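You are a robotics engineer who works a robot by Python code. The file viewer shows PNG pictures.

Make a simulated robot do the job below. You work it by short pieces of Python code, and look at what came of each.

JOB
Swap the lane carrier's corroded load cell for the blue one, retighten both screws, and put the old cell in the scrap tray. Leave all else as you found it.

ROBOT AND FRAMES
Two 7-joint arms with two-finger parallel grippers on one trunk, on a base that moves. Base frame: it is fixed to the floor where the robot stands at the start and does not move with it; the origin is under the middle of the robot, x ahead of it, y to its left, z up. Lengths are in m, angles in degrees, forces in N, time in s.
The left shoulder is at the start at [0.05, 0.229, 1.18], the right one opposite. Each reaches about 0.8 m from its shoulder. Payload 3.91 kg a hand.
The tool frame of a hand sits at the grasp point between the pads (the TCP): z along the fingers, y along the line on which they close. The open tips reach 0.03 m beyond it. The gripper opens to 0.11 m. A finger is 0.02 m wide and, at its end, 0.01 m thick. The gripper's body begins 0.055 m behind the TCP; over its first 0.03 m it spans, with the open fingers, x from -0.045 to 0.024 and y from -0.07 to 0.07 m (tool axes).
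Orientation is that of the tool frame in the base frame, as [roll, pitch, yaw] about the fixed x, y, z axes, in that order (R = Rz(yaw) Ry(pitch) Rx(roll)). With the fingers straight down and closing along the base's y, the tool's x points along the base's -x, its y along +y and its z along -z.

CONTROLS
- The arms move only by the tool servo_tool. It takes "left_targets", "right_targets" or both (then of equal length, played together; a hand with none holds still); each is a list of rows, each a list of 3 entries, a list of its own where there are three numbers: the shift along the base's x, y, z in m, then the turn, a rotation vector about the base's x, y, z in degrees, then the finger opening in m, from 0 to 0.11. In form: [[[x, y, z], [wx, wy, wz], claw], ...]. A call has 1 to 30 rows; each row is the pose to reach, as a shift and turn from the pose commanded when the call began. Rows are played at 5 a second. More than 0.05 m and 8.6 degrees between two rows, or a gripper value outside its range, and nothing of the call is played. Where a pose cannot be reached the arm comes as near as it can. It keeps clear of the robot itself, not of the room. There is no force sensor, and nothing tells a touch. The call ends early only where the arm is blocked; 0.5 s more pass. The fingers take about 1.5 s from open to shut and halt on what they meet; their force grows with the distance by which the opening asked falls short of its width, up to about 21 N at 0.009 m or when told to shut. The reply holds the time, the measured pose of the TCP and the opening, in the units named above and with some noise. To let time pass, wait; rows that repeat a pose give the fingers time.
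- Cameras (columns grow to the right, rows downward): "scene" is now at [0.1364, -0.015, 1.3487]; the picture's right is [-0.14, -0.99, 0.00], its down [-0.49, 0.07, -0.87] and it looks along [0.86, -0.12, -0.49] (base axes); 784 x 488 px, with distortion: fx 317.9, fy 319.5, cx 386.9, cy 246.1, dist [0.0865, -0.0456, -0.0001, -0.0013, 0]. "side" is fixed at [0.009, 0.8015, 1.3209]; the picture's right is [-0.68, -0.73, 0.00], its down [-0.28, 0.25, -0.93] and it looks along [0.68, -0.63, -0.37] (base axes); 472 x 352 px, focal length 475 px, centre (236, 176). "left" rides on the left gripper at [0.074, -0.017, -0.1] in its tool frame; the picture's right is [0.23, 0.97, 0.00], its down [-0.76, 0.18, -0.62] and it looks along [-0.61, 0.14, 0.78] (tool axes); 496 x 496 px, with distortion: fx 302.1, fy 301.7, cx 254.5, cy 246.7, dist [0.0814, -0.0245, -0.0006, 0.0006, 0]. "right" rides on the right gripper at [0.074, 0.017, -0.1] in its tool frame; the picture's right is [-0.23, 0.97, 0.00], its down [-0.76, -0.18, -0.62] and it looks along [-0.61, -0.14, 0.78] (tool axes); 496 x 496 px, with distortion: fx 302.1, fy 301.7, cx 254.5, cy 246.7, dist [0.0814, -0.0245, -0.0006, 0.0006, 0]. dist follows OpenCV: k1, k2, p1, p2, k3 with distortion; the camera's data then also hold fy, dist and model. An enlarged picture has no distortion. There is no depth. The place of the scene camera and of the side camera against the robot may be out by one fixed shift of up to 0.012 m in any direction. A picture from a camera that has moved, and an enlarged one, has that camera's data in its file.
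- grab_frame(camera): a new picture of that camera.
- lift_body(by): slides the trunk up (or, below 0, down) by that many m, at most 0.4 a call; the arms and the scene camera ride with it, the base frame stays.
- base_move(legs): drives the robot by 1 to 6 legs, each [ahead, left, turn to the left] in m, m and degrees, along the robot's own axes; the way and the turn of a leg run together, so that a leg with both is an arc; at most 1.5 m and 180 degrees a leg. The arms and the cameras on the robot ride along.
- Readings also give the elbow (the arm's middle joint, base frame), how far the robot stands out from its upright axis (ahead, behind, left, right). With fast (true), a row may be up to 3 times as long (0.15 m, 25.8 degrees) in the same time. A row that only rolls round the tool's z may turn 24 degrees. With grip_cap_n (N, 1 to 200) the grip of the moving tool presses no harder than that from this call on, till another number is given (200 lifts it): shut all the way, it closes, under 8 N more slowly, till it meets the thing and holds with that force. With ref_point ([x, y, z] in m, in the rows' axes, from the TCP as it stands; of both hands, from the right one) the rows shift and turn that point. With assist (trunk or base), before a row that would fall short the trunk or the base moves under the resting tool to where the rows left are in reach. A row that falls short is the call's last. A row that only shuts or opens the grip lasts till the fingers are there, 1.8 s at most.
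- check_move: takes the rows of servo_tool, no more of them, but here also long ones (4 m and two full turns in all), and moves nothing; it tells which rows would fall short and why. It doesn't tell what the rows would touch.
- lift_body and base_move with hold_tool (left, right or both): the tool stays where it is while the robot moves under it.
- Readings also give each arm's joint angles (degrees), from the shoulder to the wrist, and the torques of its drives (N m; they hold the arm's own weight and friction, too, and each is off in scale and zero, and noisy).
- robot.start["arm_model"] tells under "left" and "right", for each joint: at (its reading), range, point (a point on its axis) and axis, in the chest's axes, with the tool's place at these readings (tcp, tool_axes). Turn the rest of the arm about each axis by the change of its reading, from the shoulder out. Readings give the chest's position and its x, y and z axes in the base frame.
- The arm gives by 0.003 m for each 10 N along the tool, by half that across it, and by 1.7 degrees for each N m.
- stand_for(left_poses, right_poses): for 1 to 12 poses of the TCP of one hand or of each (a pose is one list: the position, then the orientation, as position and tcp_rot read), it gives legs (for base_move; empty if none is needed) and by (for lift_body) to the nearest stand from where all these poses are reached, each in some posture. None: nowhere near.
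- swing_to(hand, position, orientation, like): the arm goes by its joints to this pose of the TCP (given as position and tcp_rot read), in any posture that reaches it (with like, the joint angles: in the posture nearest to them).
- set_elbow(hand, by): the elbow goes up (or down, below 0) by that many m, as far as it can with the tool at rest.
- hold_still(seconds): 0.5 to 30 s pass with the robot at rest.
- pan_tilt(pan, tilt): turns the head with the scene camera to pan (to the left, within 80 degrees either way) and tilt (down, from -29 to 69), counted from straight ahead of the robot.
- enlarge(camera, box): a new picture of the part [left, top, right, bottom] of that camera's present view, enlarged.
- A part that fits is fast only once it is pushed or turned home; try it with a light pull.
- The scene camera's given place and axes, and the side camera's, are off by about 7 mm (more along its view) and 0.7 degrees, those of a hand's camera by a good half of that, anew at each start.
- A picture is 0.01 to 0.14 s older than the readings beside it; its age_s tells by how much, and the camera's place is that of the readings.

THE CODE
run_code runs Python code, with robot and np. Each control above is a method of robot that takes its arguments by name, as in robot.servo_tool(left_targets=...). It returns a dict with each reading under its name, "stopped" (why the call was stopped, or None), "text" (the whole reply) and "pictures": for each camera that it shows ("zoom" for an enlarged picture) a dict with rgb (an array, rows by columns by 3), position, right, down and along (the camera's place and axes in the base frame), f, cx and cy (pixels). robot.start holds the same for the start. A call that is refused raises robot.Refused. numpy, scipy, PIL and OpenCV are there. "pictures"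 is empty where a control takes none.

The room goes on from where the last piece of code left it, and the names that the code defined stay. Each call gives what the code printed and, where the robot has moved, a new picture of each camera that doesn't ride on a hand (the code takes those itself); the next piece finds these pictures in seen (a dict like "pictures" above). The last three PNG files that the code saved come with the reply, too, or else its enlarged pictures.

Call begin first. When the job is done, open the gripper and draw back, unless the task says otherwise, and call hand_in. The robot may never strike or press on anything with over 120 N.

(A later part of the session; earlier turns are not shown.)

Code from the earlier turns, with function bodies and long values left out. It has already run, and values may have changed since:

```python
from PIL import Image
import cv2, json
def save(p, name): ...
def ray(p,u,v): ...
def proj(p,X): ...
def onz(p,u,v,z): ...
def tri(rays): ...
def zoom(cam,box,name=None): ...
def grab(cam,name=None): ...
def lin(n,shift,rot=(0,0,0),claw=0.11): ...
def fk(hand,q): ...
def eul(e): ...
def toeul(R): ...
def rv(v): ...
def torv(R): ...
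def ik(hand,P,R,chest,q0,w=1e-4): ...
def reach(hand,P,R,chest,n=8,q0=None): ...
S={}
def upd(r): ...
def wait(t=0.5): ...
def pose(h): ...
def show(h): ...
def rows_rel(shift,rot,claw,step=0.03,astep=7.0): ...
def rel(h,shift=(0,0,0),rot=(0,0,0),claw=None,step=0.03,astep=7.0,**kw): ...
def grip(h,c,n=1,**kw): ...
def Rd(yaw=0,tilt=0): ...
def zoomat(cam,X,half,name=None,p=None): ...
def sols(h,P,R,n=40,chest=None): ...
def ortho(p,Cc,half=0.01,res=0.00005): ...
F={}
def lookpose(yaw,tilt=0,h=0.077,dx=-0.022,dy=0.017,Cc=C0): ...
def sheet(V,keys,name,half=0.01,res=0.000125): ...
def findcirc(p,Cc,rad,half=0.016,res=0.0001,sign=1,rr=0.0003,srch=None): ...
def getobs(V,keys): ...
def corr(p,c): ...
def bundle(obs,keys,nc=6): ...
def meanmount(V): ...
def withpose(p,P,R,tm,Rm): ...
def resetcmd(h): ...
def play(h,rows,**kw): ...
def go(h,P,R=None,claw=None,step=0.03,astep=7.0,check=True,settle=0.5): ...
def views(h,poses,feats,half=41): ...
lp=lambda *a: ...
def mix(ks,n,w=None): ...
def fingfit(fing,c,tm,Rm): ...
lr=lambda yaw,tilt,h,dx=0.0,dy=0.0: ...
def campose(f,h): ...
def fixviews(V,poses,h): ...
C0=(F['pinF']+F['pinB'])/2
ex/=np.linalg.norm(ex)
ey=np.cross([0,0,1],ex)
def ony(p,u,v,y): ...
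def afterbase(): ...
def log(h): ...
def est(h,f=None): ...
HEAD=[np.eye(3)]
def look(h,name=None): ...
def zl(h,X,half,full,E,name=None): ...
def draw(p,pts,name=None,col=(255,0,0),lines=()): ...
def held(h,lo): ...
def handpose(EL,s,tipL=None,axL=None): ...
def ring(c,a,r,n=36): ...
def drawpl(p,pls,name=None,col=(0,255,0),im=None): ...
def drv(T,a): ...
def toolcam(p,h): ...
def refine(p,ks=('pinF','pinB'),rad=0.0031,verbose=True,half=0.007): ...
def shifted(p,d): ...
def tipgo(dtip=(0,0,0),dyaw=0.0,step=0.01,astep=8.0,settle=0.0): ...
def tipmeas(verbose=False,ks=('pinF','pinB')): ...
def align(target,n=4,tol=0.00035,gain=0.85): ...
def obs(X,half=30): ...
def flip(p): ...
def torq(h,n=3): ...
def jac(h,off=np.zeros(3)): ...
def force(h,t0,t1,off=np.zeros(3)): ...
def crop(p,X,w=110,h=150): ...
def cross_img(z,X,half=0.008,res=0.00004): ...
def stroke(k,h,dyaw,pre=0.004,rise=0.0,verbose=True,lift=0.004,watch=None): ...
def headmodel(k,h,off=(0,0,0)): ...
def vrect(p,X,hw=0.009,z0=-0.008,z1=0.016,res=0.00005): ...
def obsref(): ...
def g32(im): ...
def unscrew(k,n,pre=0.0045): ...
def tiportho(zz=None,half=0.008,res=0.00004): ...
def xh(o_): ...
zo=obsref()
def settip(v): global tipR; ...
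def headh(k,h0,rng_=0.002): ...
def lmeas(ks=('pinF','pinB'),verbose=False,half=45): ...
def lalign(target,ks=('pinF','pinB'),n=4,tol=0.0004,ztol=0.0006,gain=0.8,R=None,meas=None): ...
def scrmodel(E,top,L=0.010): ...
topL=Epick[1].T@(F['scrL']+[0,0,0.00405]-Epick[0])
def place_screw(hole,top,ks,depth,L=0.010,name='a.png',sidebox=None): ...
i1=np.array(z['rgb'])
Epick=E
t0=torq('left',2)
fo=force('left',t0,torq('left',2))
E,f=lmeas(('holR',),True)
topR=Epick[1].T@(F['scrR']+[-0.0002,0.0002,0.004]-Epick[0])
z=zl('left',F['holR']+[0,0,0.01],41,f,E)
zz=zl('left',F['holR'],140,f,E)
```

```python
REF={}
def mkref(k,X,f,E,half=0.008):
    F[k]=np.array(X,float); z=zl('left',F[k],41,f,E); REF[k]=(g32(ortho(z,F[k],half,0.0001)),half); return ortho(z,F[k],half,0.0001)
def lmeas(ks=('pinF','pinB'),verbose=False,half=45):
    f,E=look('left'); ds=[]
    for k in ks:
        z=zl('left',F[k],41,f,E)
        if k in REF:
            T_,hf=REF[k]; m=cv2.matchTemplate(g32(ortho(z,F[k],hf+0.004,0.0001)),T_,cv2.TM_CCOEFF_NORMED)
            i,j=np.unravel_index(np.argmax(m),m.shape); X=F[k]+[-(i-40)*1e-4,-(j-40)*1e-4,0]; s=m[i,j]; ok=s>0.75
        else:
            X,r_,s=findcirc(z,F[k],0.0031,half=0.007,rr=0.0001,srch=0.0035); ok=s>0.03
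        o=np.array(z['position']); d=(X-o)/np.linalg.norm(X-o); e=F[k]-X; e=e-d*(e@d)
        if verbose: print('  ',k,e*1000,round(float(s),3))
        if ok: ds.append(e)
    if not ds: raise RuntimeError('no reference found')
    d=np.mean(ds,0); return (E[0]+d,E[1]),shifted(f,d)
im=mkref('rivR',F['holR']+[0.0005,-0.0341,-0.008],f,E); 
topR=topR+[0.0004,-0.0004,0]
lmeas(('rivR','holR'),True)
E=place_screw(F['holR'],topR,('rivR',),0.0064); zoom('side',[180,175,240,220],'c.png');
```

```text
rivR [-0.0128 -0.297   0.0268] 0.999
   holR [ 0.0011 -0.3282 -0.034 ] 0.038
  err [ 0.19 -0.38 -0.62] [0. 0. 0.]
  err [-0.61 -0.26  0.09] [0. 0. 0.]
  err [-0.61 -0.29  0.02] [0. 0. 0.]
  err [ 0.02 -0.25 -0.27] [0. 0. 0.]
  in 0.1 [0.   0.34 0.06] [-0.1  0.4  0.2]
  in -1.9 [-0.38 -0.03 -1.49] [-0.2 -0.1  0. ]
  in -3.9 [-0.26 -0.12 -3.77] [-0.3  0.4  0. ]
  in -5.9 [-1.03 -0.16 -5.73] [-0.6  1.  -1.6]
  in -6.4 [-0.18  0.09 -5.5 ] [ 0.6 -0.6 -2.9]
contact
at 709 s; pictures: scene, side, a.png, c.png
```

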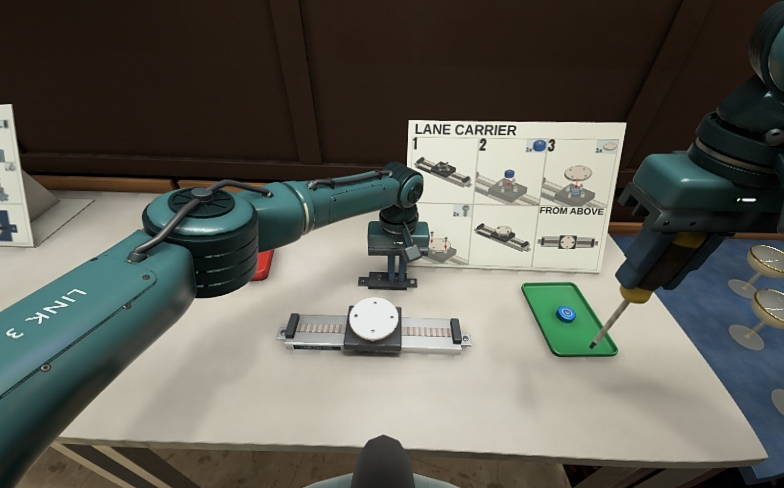

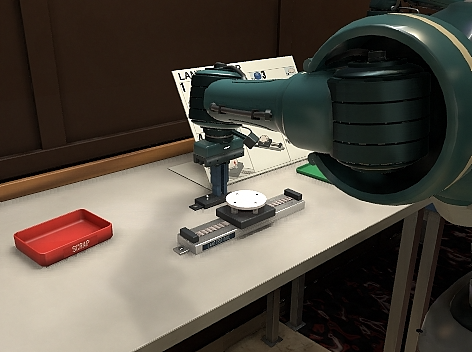

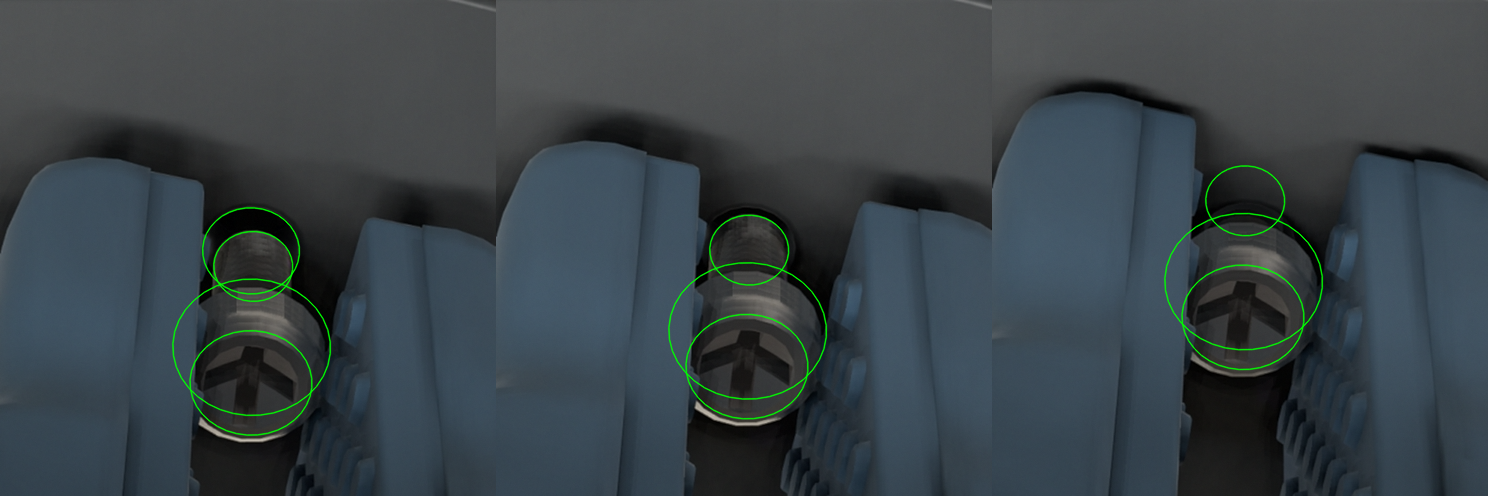

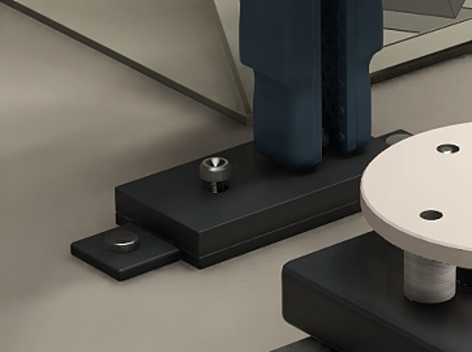

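```python
rel('left',(0,0,0.0004)); grip('left',0.02); wait(0.5)
rel('left',(0,0,0.02),step=0.005); wait(0.5)
go('left',[F['holR'][0],F['holR'][1],0.985],Rd(0))
go('left',C0+[0,0,0.06],Rd(0),claw=0.11)
E,f=lmeas(verbose=True); z=zl('left',C0,100,f,E)
for rad in (0.040,0.042,0.044):
    print(findcirc(z,C0,rad,half=0.055,res=0.0002,sign=0,rr=0.001,srch=0.003))
F['plL']=C0+0.03*ey;F['plR']=C0-0.03*ey
for k in('plL','plR'): print(k,(findcirc(zl('left',F[k],41,f,E),F[k],0.003,half=0.007,rr=0.0004)[0]-F[k])*1000,findcirc(zl('left',F[k],41,f,E),F[k],0.003,half=0.007,rr=0.0004)[1:])
U=np.array([0,0,1.])
drawpl(z,[ring(C0,U,0.042,90),ring(C0-U*0.006,U,0.042,90)],'a.png')
drawpl(zo,[ring(C0,U,0.042,90),ring(C0-U*0.006,U,0.042,90),ring(F['plL']-U*0.02,U,0.006)],'b.png');
```

```text
pinF [ 0.2457 -0.4035  0.0293] 0.04
   pinB [ 0.1937 -0.3679  0.0877] 0.037
(array([0.6226, 0.1878, 0.9197]), np.float64(0.04080000000000005), np.float64(0.026420442155335472))
(array([0.6223, 0.1878, 0.9197]), np.float64(0.041), np.float64(0.025873665567850607))
(array([0.6195, 0.1874, 0.9197]), np.float64(0.043), np.float64(0.014882114550260405))
plL [-0.4232 -0.4023  0.    ] (np.float64(0.002999999999999999), np.float64(0.014361987464113851))
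plR [-0.1289  0.0798  0.    ] (np.float64(0.0028999999999999994), np.float64(0.039172394446236006))
at 715 s; pictures: scene, side, a.png, b.png
```

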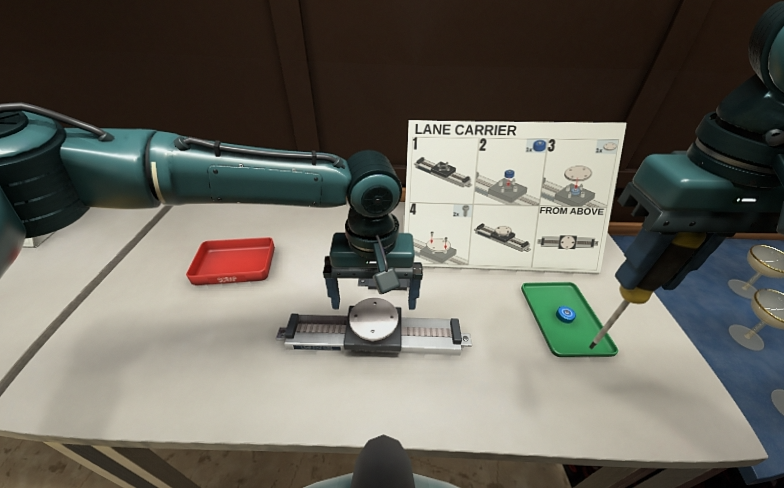

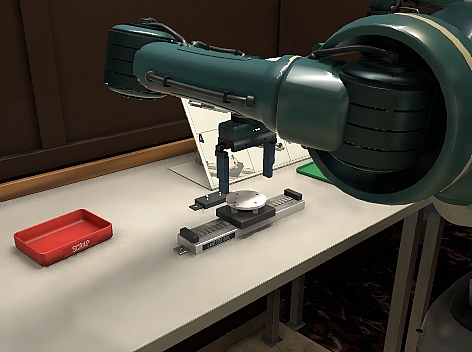

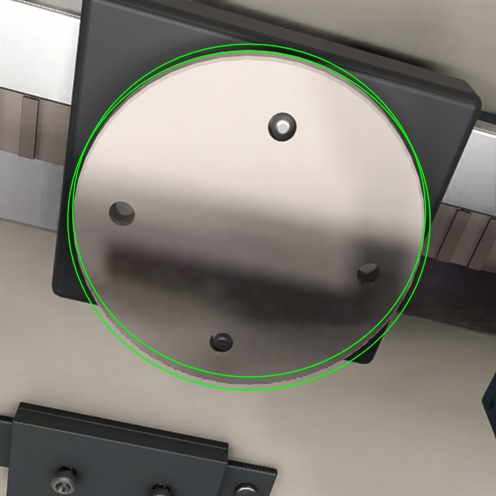

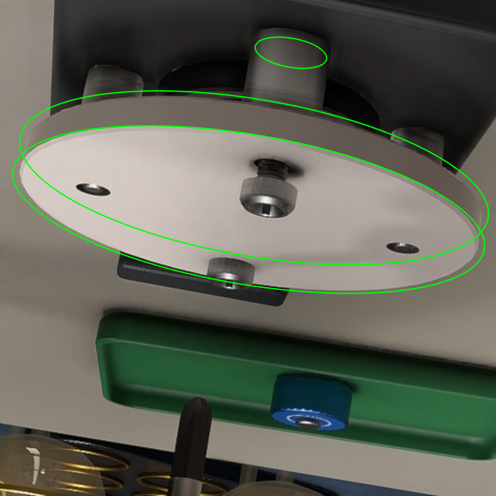

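```python
Rp=Rd(-1.6); TZ=0.9430
rel('left',C0+[0,0,TZ-C0[2]+0.004]-E[0],torv(Rp@E[1].T),step=0.008,claw=0.098); wait(0.5)
E,f=lalign(np.r_[C0[:2],TZ],gain=0.6,n=6)
print(torv(E[1]@Rp.T))
grip('left',0.087); grip('left',0.0,grip_cap_n=200); wait(1.0); show('left')
E,f=lmeas(); Eplate=E; print((E[0]-C0)*1000)
plT=Eplate[1].T@(C0-Eplate[0]); plR=Eplate[1].T@np.c_[ex,ey,U]; print(plT)
i1=np.array(zoom('left',[140,110,360,330])['rgb'])
t0=torq('left',2)
for i in range(3):
    rel('left',(0,0,0.002),step=0.001); fo=force('left',t0,torq('left',2)); print(fo,S['left_finger_gap'])
    if abs(fo[2])>5: raise RuntimeError('resists')
i2=np.array(zoom('left',[140,110,360,330])['rgb'])
Image.fromarray(np.hstack([i1,i2])).save('a.png'); zoom('side',[205,175,285,235],'b.png');
```

```text
err [-0.6  -0.69 -3.8 ] [0. 0. 0.]
  err [-0.61 -0.58 -1.76] [0. 0. 0.]
  err [ 0.5   0.52 -0.81] [0. 0. 0.]
  err [ 0.46 -0.56  0.28] [0. 0. 0.]
  err [-0.54  0.57 -0.79] [0. 0. 0.]
  err [ 0.29 -0.56  0.4 ] [0. 0. 0.]
  err [0.47 0.6  0.1 ] [0. 0. 0.]
[ 0.0046 -0.0816 -0.0012]
left [0.6217, 0.1872, 0.9427] [180.0, 0.0, 178.5] gap 0.0808 q [90.8, 15.9, -104.7, 92.1, 90.1, -75.7, 74.6] chest [0.1796, 0.1698, 1.2088]
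[-0.3704 -0.0024 22.9238]
[-0.0003 -0.      0.0229]
[0.0738 0.0807 0.1541] 0.0808
[ 0.0818 -0.189  -0.0735] 0.0808
[0.1287 0.382  0.1263] 0.0808
at 732 s; pictures: scene, side, a.png, b.png
```

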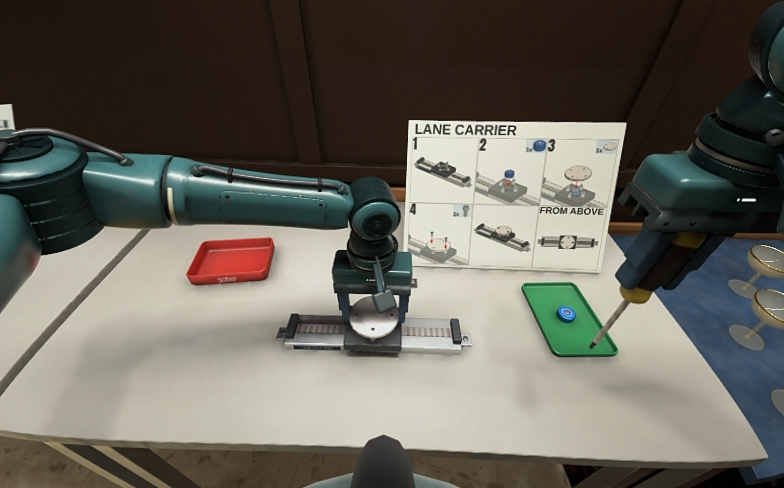

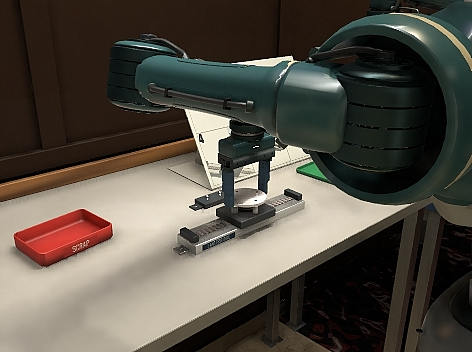

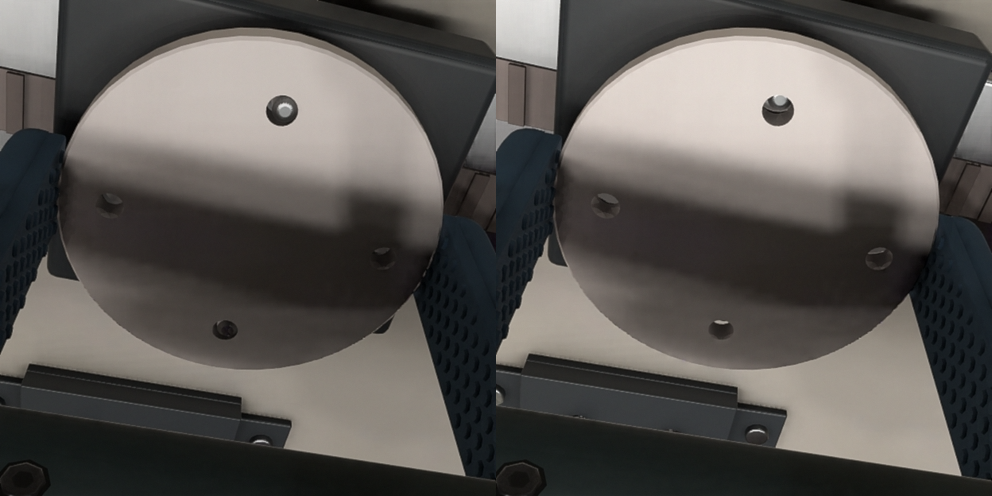

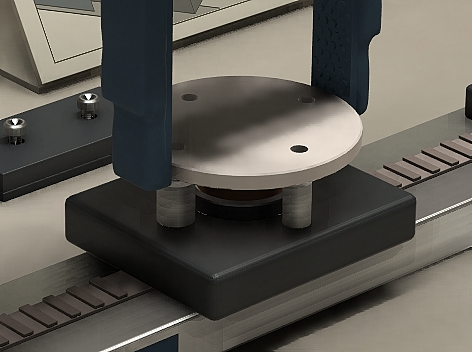

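```python
rel('left',(0,0,0.012),step=0.004); held('left',0.078)
PPL=np.array([0.725,0.315])
go('left',np.r_[PPL,0.961],Rp,step=0.008); held('left',0.078)
go('left',np.r_[PPL,0.893],Rp,step=0.008); held('left',0.078)
def touchdown(h,maxd,stepd=0.001,thr=2.0,off=np.zeros(3)):
    t0=torq(h,3); d=0
    while d<maxd-1e-6:
        rel(h,(0,0,-stepd)); d+=stepd; fo=force(h,t0,torq(h,2),off); E=est(h)
        print('  ',round(d*1000,1),E[0],fo.round(1))
        if abs(fo[2])>thr: return True
    return False
touchdown('left',0.011)
zoom('left',[140,110,360,330],'a.png'); zoom('side',[130,190,210,250],'b.png');
```

```text
1.0 [0.7254 0.3149 0.8927] [-0.4  0.3  0.5]
   2.0 [0.7254 0.3146 0.8918] [-0.1 -0.   0.3]
   3.0 [0.7251 0.315  0.8904] [-0.   0.   0.2]
   4.0 [0.7253 0.315  0.8899] [-0.7 -0.2 -1.8]
   5.0 [0.7253 0.3151 0.8897] [-0.4 -0.6 -2.7]
at 749 s; pictures: scene, side, a.png, b.png
```

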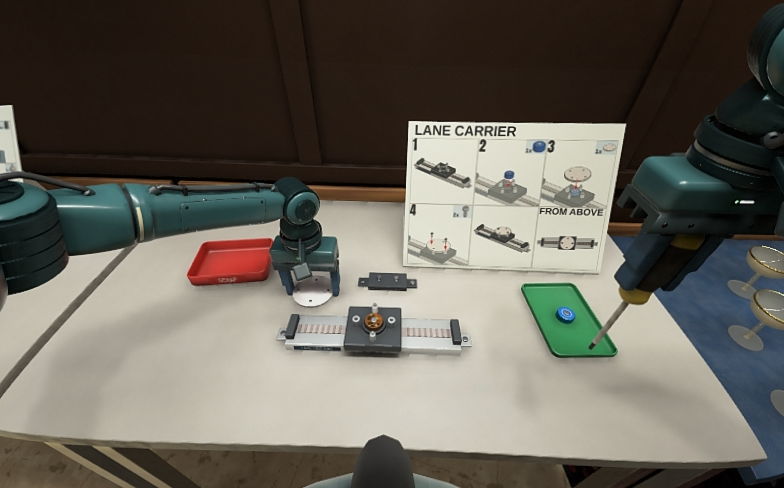

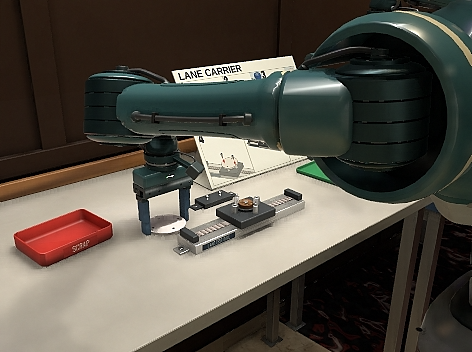

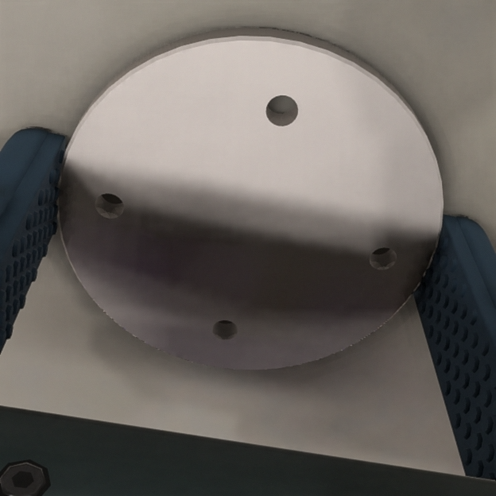

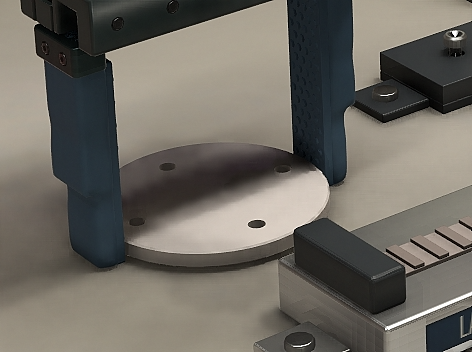

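```python
ZT=0.860
rel('left',(0,0,0.0012)); grip('left',0.086); grip('left',0.10); wait(0.5)
go('left',np.r_[PPL,0.98],Rp,step=0.015)
CV=[]
for yaw,tilt,h in [(0,0,0.06),(-45,0,0.06),(-90,20,0.06),(45,10,0.06)]:
    P_,R_=lookpose(yaw,tilt,h,0.0,0.0,Cc=C0-[0,0,0.008]); go('left',P_,R_,claw=0.09)
    f,E=look('left'); CV.append((zl('left',C0-[0,0,0.01],75,f,E),zl('left',C0-[0,0,0.01],41,f,E)))
Image.fromarray(np.vstack([np.hstack([c[0]['rgb'] for c in CV[:2]]),np.hstack([c[0]['rgb'] for c in CV[2:]])])).save('a.png')
```

```text
at 765 s; pictures: scene, side, a.png
```

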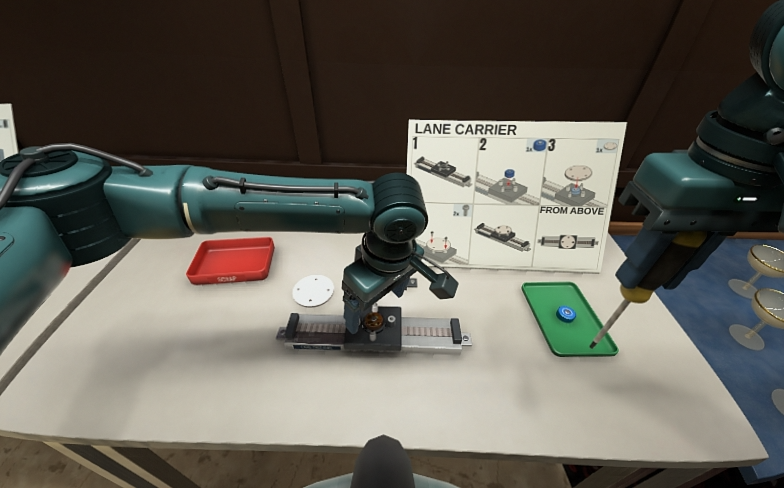

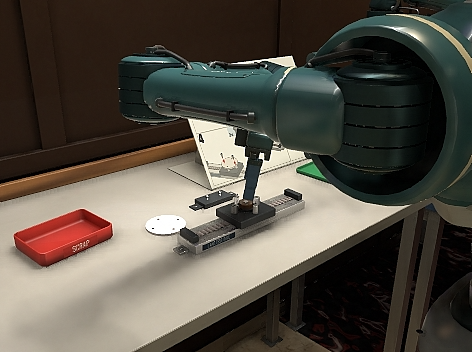

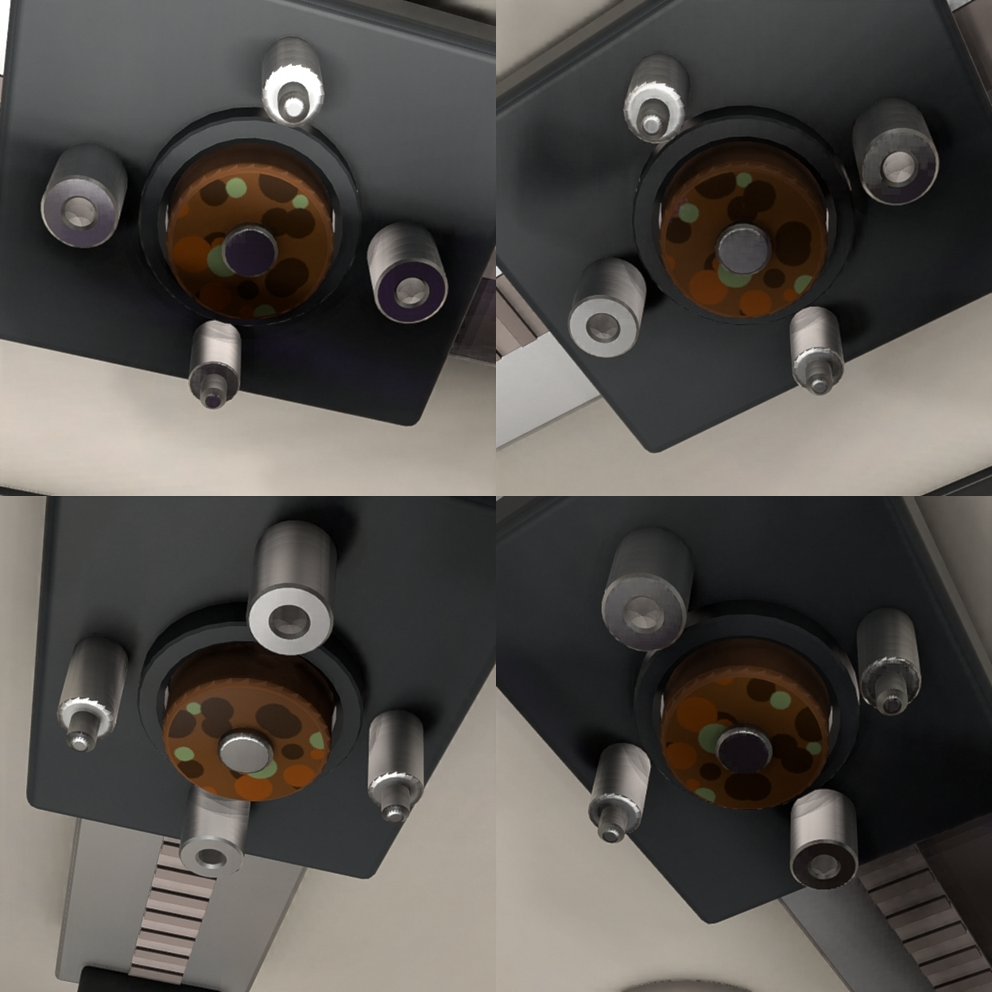

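```python
offs=[(0,0),(496,0),(0,496),(496,496)]
pts={'postL':[(411,291),(899,167),(288,621),(824,866)],'postR':[(78,211),(602,325),(211,856),(641,611)],
     'ptF':[(293,105),(652,123),(80,741),(893,704)],'ptB':[(212,401),(821,384),(395,813),(612,834)],'button':[(250,251),(744,249),(246,753),(744,751)]}
for k,v in pts.items():
    X,e=tri([ray(c[0],u-o[0],w-o[1]) for c,(u,w),o in zip(CV,v,offs)]); print(k,X,(X-C0)*1000,(np.array(e)*1000).round(2)); F[k]=X
def model():
    c=np.r_[C0[:2],0]
    return [ring(c+U*0.9127,U,0.015,60),ring(c+U*0.8987,U,0.0205,60),ring(c+U*0.9037,U,0.0205,60),ring(c+U*0.9037,U,0.0165,60),
            ring(F['postL'],U,0.007),ring(F['postR'],U,0.007),ring(np.r_[F['postL'][:2],0.8987],U,0.007),ring(np.r_[F['pinF'][:2],0.9147],U,0.005),ring(np.r_[F['pinB'][:2],0.9147],U,0.005)]
Image.fromarray(np.vstack([np.hstack([drawpl(c[0],model()) for c in CV[:2]]),np.hstack([drawpl(c[0],model()) for c in CV[2:]])])).save('a.png')
```

```text
postL [0.6228 0.2181 0.9135] [ 0.5036 30.0988 -6.2581] [0.12 0.14 0.14 0.06]
postR [0.6213 0.1579 0.9129] [ -0.9559 -30.0666  -6.8858] [0.13 0.28 0.12 0.27]
ptF [0.594  0.189  0.9188] [-28.2481   0.9966  -0.9113] [0.31 0.1  0.06 0.21]
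ptB [0.65   0.1875 0.9189] [27.7683 -0.4188 -0.816 ] [0.55 0.19 0.22 0.22]
button [0.6221 0.1882 0.9127] [-0.1537  0.2646 -7.0824] [0.07 0.14 0.12 0.07]
at 765 s; pictures: a.png
```

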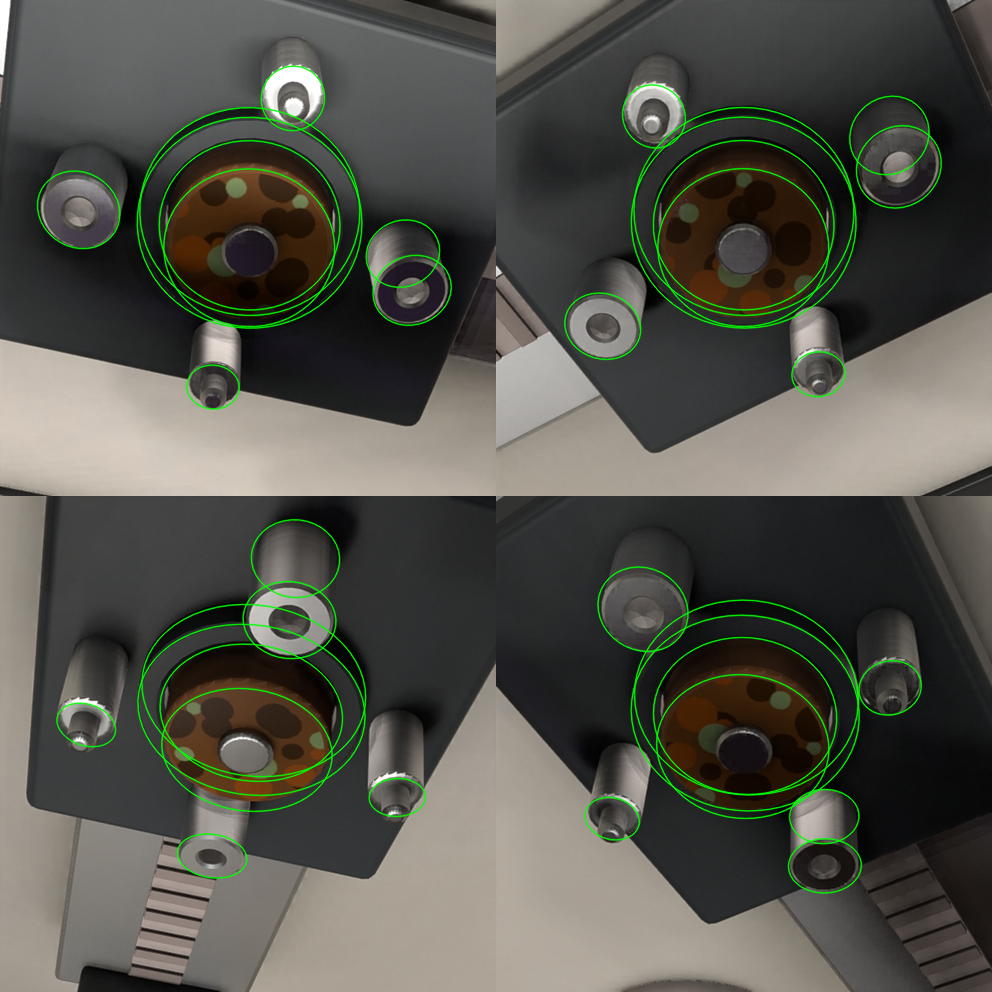

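```python
Rc=Rd(-46.6); CC=np.array([0.6221,0.1881]); 
def emeas(ks=None):
    f,E=look('left'); return E,f
go('left',np.r_[CC,0.975],Rc,claw=0.041)
E,f=emeas(); rel('left',np.r_[CC,0.952]-E[0],torv(Rc@E[1].T),step=0.008); wait(0.5)
E,f=emeas(); rel('left',np.r_[CC,0.9365]-E[0],step=0.004); wait(0.5)
E,f=lalign(np.r_[CC,0.9349],gain=0.6,n=4,meas=emeas,tol=0.0006)
z=zl('left',np.r_[CC,0.908],100,f,E); drawpl(z,model(),'a.png'); zoom('side',[215,175,275,220],'b.png'); zoom('scene',[335,290,415,345],'c.png');
```

```text
err [ 0.69  0.58 -1.17] [0. 0. 0.]
  err [-0.37  0.03 -0.46] [0. 0. 0.]
at 773 s; pictures: scene, side, a.png, b.png, c.png
```

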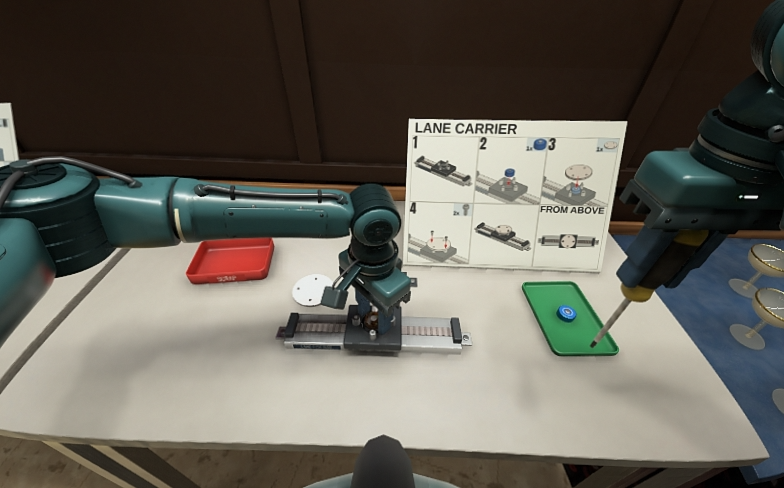

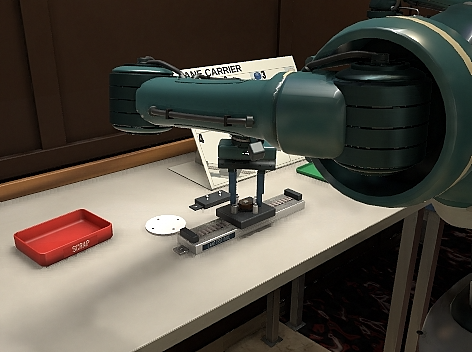

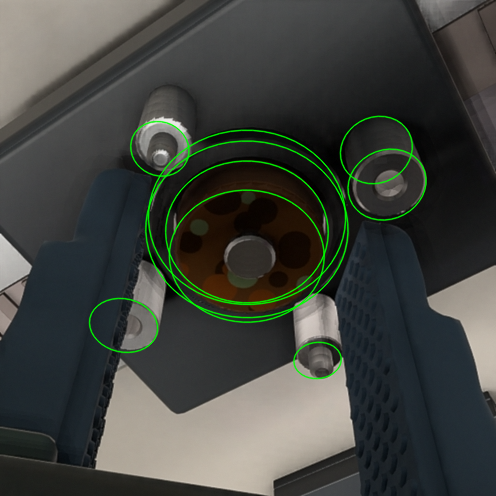

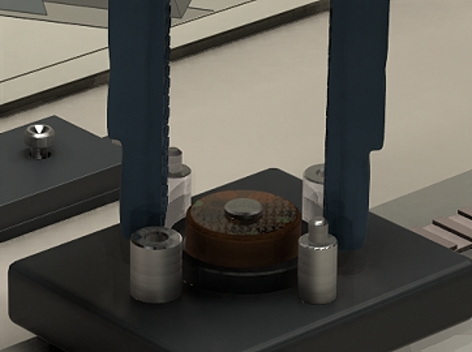

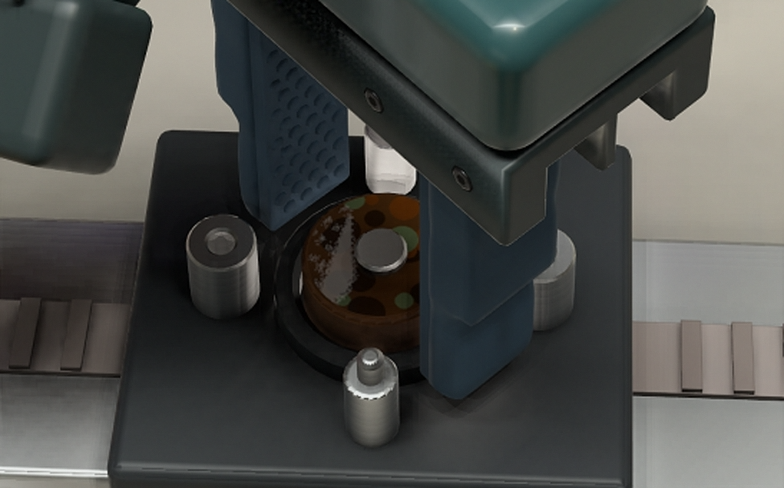

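```python
rel('left',(0,0,-0.0007)); grip('left',0.034); grip('left',0.0,grip_cap_n=200); wait(1.0); show('left')
E,f=emeas(); Ecell=E; print(E[0]); oldpic=toolcam(zoom('left',[190,140,310,260]),'left')
t0=torq('left',2)
for i in range(3):
    rel('left',(0,0,0.002),step=0.001); fo=force('left',t0,torq('left',2)); print(fo,S['left_finger_gap'])
    if abs(fo[2])>5: raise RuntimeError('resists')
rel('left',(0,0,0.03),step=0.005); wait(0.5); held('left',0.027)
Image.fromarray(np.hstack([oldpic['rgb'],zoom('left',[190,140,310,260])['rgb']])).save('a.png'); zoom('side',[215,165,275,210],'b.png')
ps_=grab('scene'); zt_=zoom('scene',[175,225,285,295],'c.png')
print([onz(ps_,*a,0.888) for a in [(202,240),(273,237),(266,275),(186,277)]])
```

```text
left [0.6212, 0.1867, 0.9355] [179.7, 0.1, 133.5] gap 0.0286 q [85.8, 16.7, -99.3, 92.1, 85.2, -79.8, 29.7] chest [0.1788, 0.1694, 1.2052]
[0.6219 0.1875 0.9348]
[ 0.125  -0.4523  0.4472] 0.0286
[ 0.2122 -0.187   0.417 ] 0.0286
[ 0.1834 -0.1831  0.3389] 0.0286
[array([0.8404, 0.5697, 0.888 ]), array([0.8507, 0.4219, 0.888 ]), array([0.7368, 0.4053, 0.888 ]), array([0.7328, 0.5538, 0.888 ])]
at 784 s; pictures: scene, side, a.png, b.png, c.png
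```

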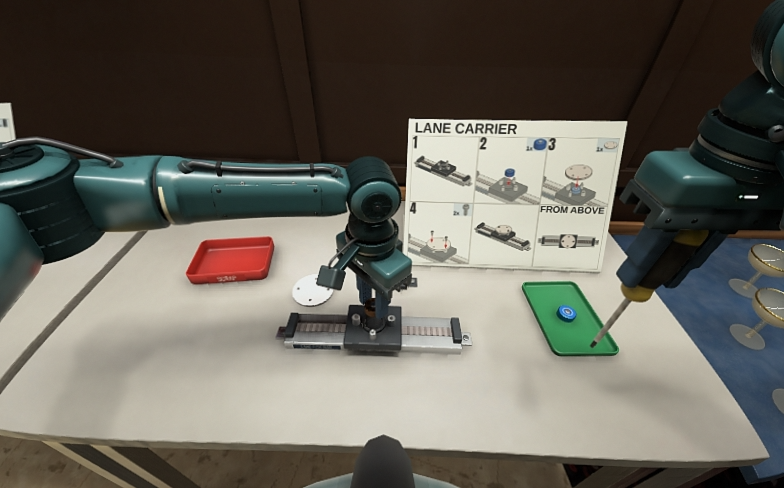

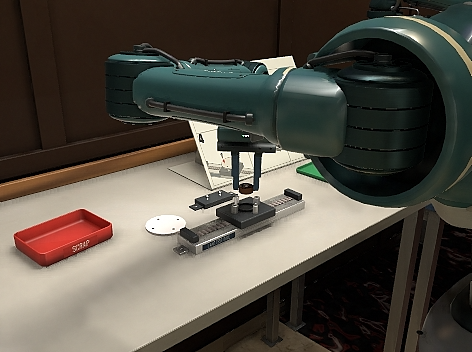

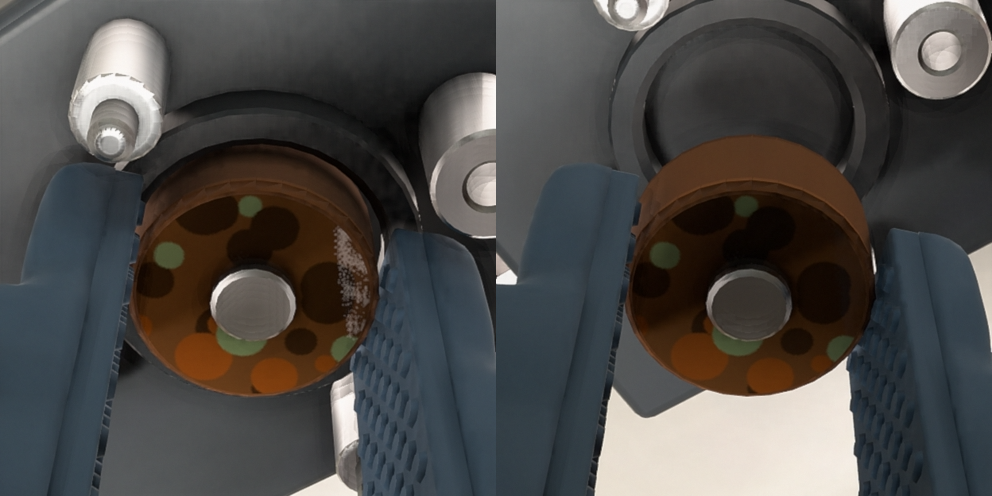

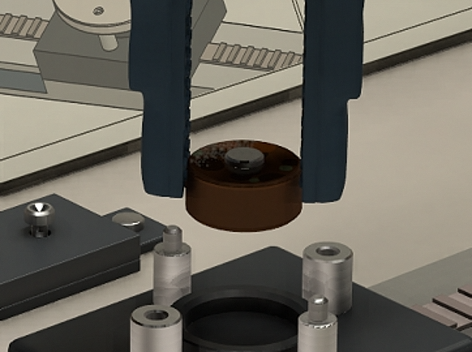

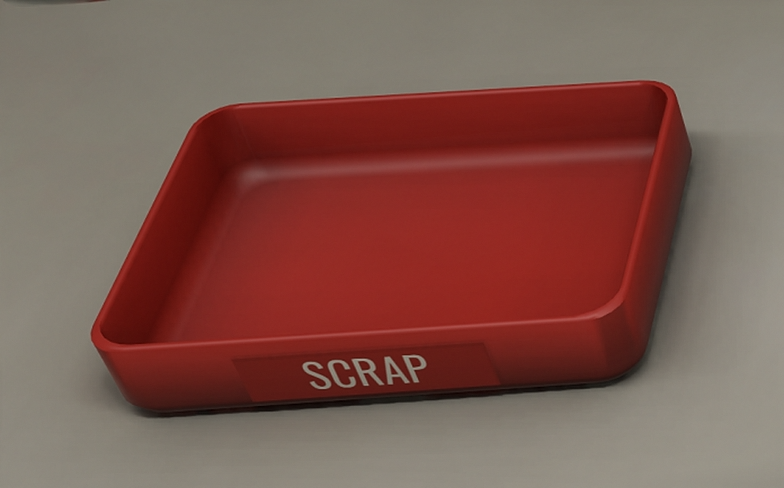

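```python
go('left',[0.775,0.487,0.97],Rd(-10),step=0.012,astep=3); held('left',0.027)
f,E=look('left'); draw(f,[[0.775,0.487,0.863]],'a.png')
go('left',[0.775,0.487,0.905],Rd(-10),step=0.008); held('left',0.027)
touchdown('left',0.010)
zoom('side',[10,180,120,270],'b.png');
```

```text
1.0 [0.7751 0.487  0.9048] [-0.  0.  0.]
   2.0 [0.775  0.4868 0.9035] [ 0.8 -0.2 -0.7]
   3.0 [0.7755 0.487  0.9022] [-0.2  0.1  0.3]
   4.0 [0.7757 0.4876 0.9013] [ 0.1 -0.   0.3]
   5.0 [0.7755 0.4877 0.9006] [-0.5 -0.1 -1.3]
   6.0 [0.775  0.4871 0.9003] [-0.3 -1.1 -2.5]
at 803 s; pictures: scene, side, a.png, b.png
```

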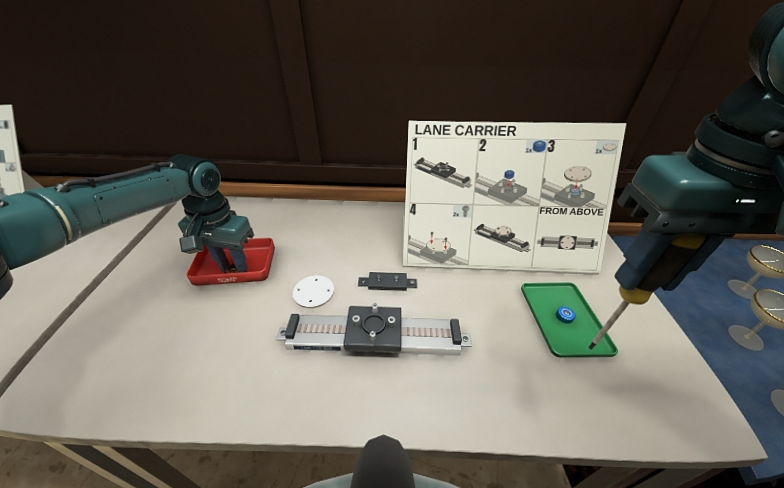

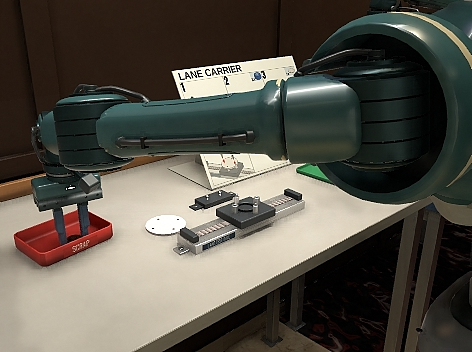

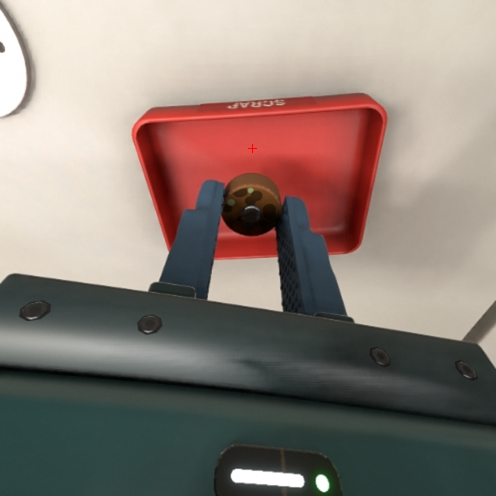

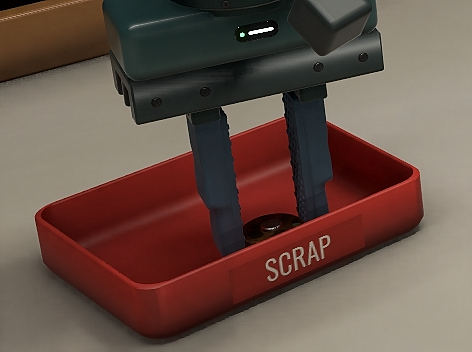

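```python
rel('left',(0,0,0.001)); grip('left',0.045); wait(0.5)
go('left',[0.765,0.487,0.98],Rd(-10),step=0.015)
grab('left','a.png')
go('left',[0.55,0.33,1.04],Rd(-10))
ps_=grab('scene'); u,v=proj(ps_,[[0.655,-0.16,0.877]])[0]; zb=zoom('scene',[u-50,v-35,u+50,v+35],'b.png')
upd(robot.pan_tilt(pan=-75,tilt=35)); grab('scene','c.png'); upd(robot.pan_tilt(pan=0,tilt=42));
```

```text
at 814 s; pictures: scene, side, a.png, b.png, c.png
```

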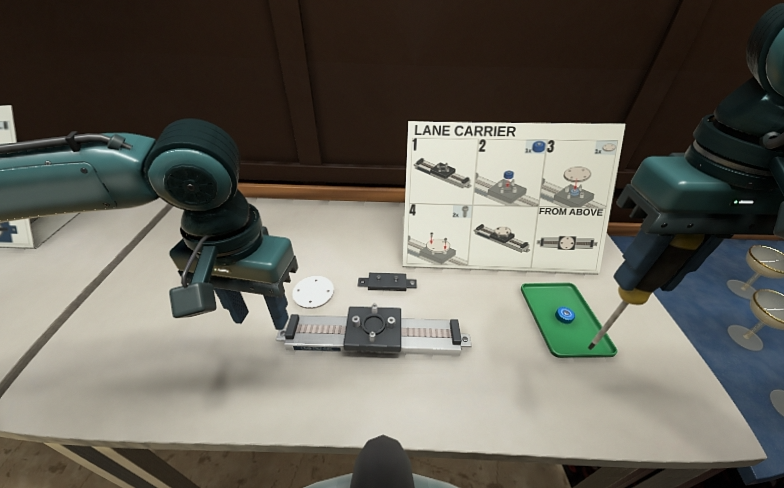

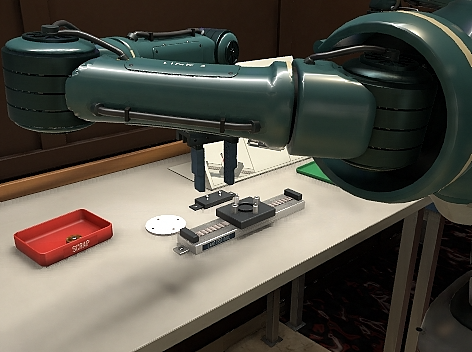

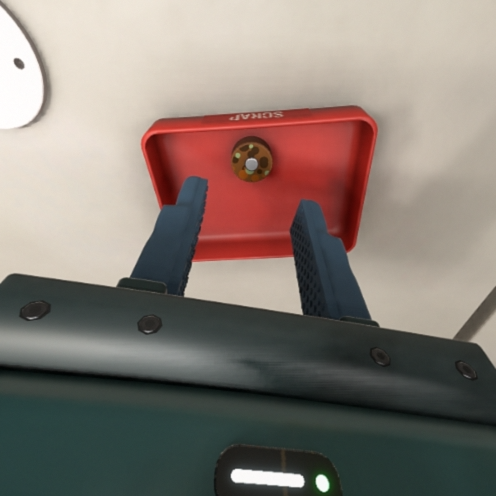

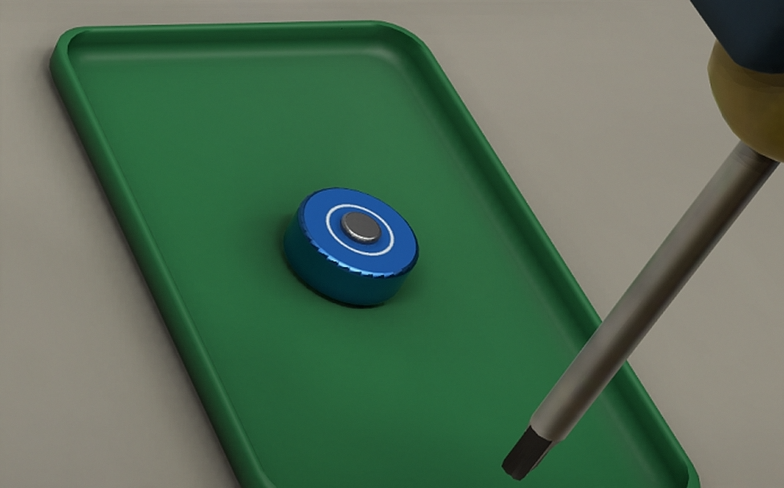

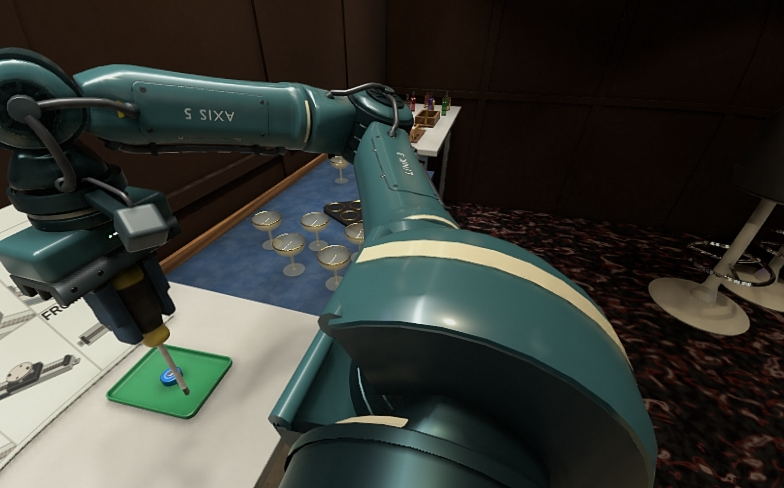

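```python
BC=onz(zb,361,226,0.877); print(BC)
BASE0=list(S['robot x, y, heading']); print(BASE0,S['chest position'])
r=upd(robot.base_move(legs=[[0.02,-0.02,0],[0,0,-35]])); print(r['text']); afterbase(); held('right',0.027)
def sethead():
    A=np.array(S['chest axes']); HEAD[0]=rv([0,0,np.degrees(np.arctan2(A[0][1],A[0][0]))])
sethead()
ch=np.array(S['chest position'])
print(ik('left',HEAD[0].T@(np.r_[BC[:2],0.90]-ch),HEAD[0].T@Rc,np.zeros(3),np.array(S['left_joint angles'])))
```

```text
[ 0.6609 -0.1541  0.877 ]
[0.1797, 0.166, -0.0] [0.1792, 0.1705, 1.2097]
time: 816.5
left_position: [0.598, 0.0694, 1.0401]
left_tcp_rot: [179.9, 0.0, 135.1]
left_finger_gap: 0.0444
left_joint angles: [96.1, 47.6, -93.0, 122.2, 94.3, -89.2, 64.4]
left_joint torques: [10.27, -0.14, 6.34, -0.4, -0.13, 0.08, -0.04]
left_elbow: [0.6765, 0.3582, 1.2365]
right_position: [0.3356, -0.2729, 1.1409]
right_tcp_rot: [179.9, 0.2, 145.5]
right_finger_gap: 0.0295
right_joint angles: [114.3, 67.0, -92.9, 122.9, -71.3, 100.9, -122.7]
right_joint torques: [10.24, -2.3, 5.91, -1.52, 0.02, 0.02, 0.0]
right_elbow: [0.0569, -0.3662, 1.2647]
trunk travel left (down, up): [-0.43, 0.073]
robot x, y, heading: [0.1994, 0.1487, -34.7]
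stands out: [0.419, 0.295, 0.504, 0.568]
chest position: [0.2001, 0.1496, 1.2088]
chest axes: [[0.8219, -0.5697, -0.0001], [0.5697, 0.8219, -0.0002], [0.0002, 0.0001, 1.0]]
head pan, tilt: [0.0, 42.0]
(array([ 80.8189,   4.1689, -98.3737,  55.2939,  87.5163, -77.4009,  40.2267]), np.float64(1.6529406146608897e-07))
at 817 s; pictures: scene, side
```

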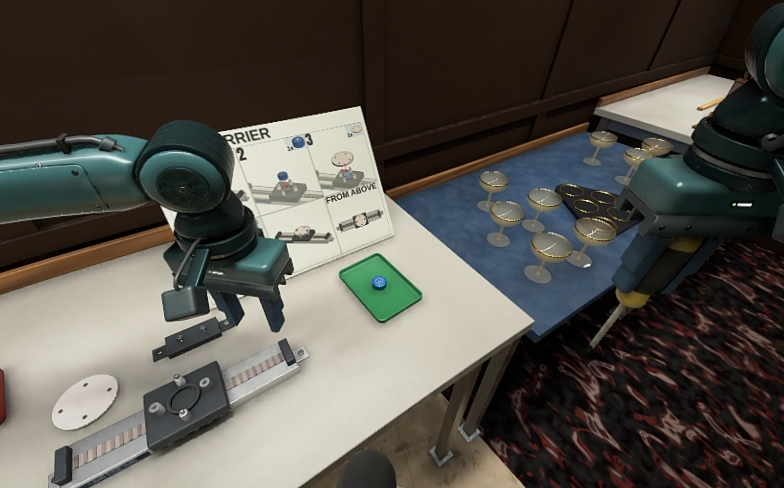

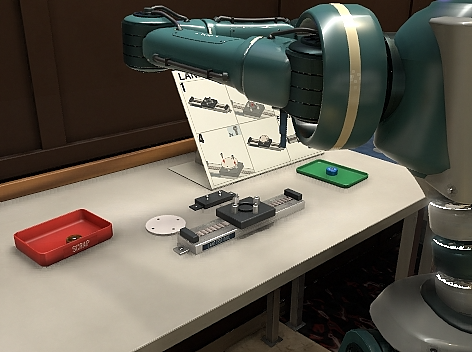

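```python
BC=np.array([0.655,-0.156,0.877]); BV=[]
for yaw,tilt,h in [(-100,10,0.07),(-46.6,25,0.07),(-46.6,0,0.065)]:
    P_,R_=lookpose(yaw,tilt,h,0.0,0.0,Cc=BC); go('left',P_,R_,claw=0.06,settle=0.8)
    f,E=look('left'); BV.append(zl('left',BC,41,f,E))
Image.fromarray(np.hstack([b['rgb'] for b in BV])).save('a.png'); show('left')
```

```text
left [0.6549, -0.1549, 0.941] [179.9, 0.1, 133.4] gap 0.0597 q [81.6, 5.7, -91.3, 59.8, 83.7, -84.0, 42.6] chest [0.199, 0.1488, 1.2115]
at 825 s; pictures: scene, side, a.png
```

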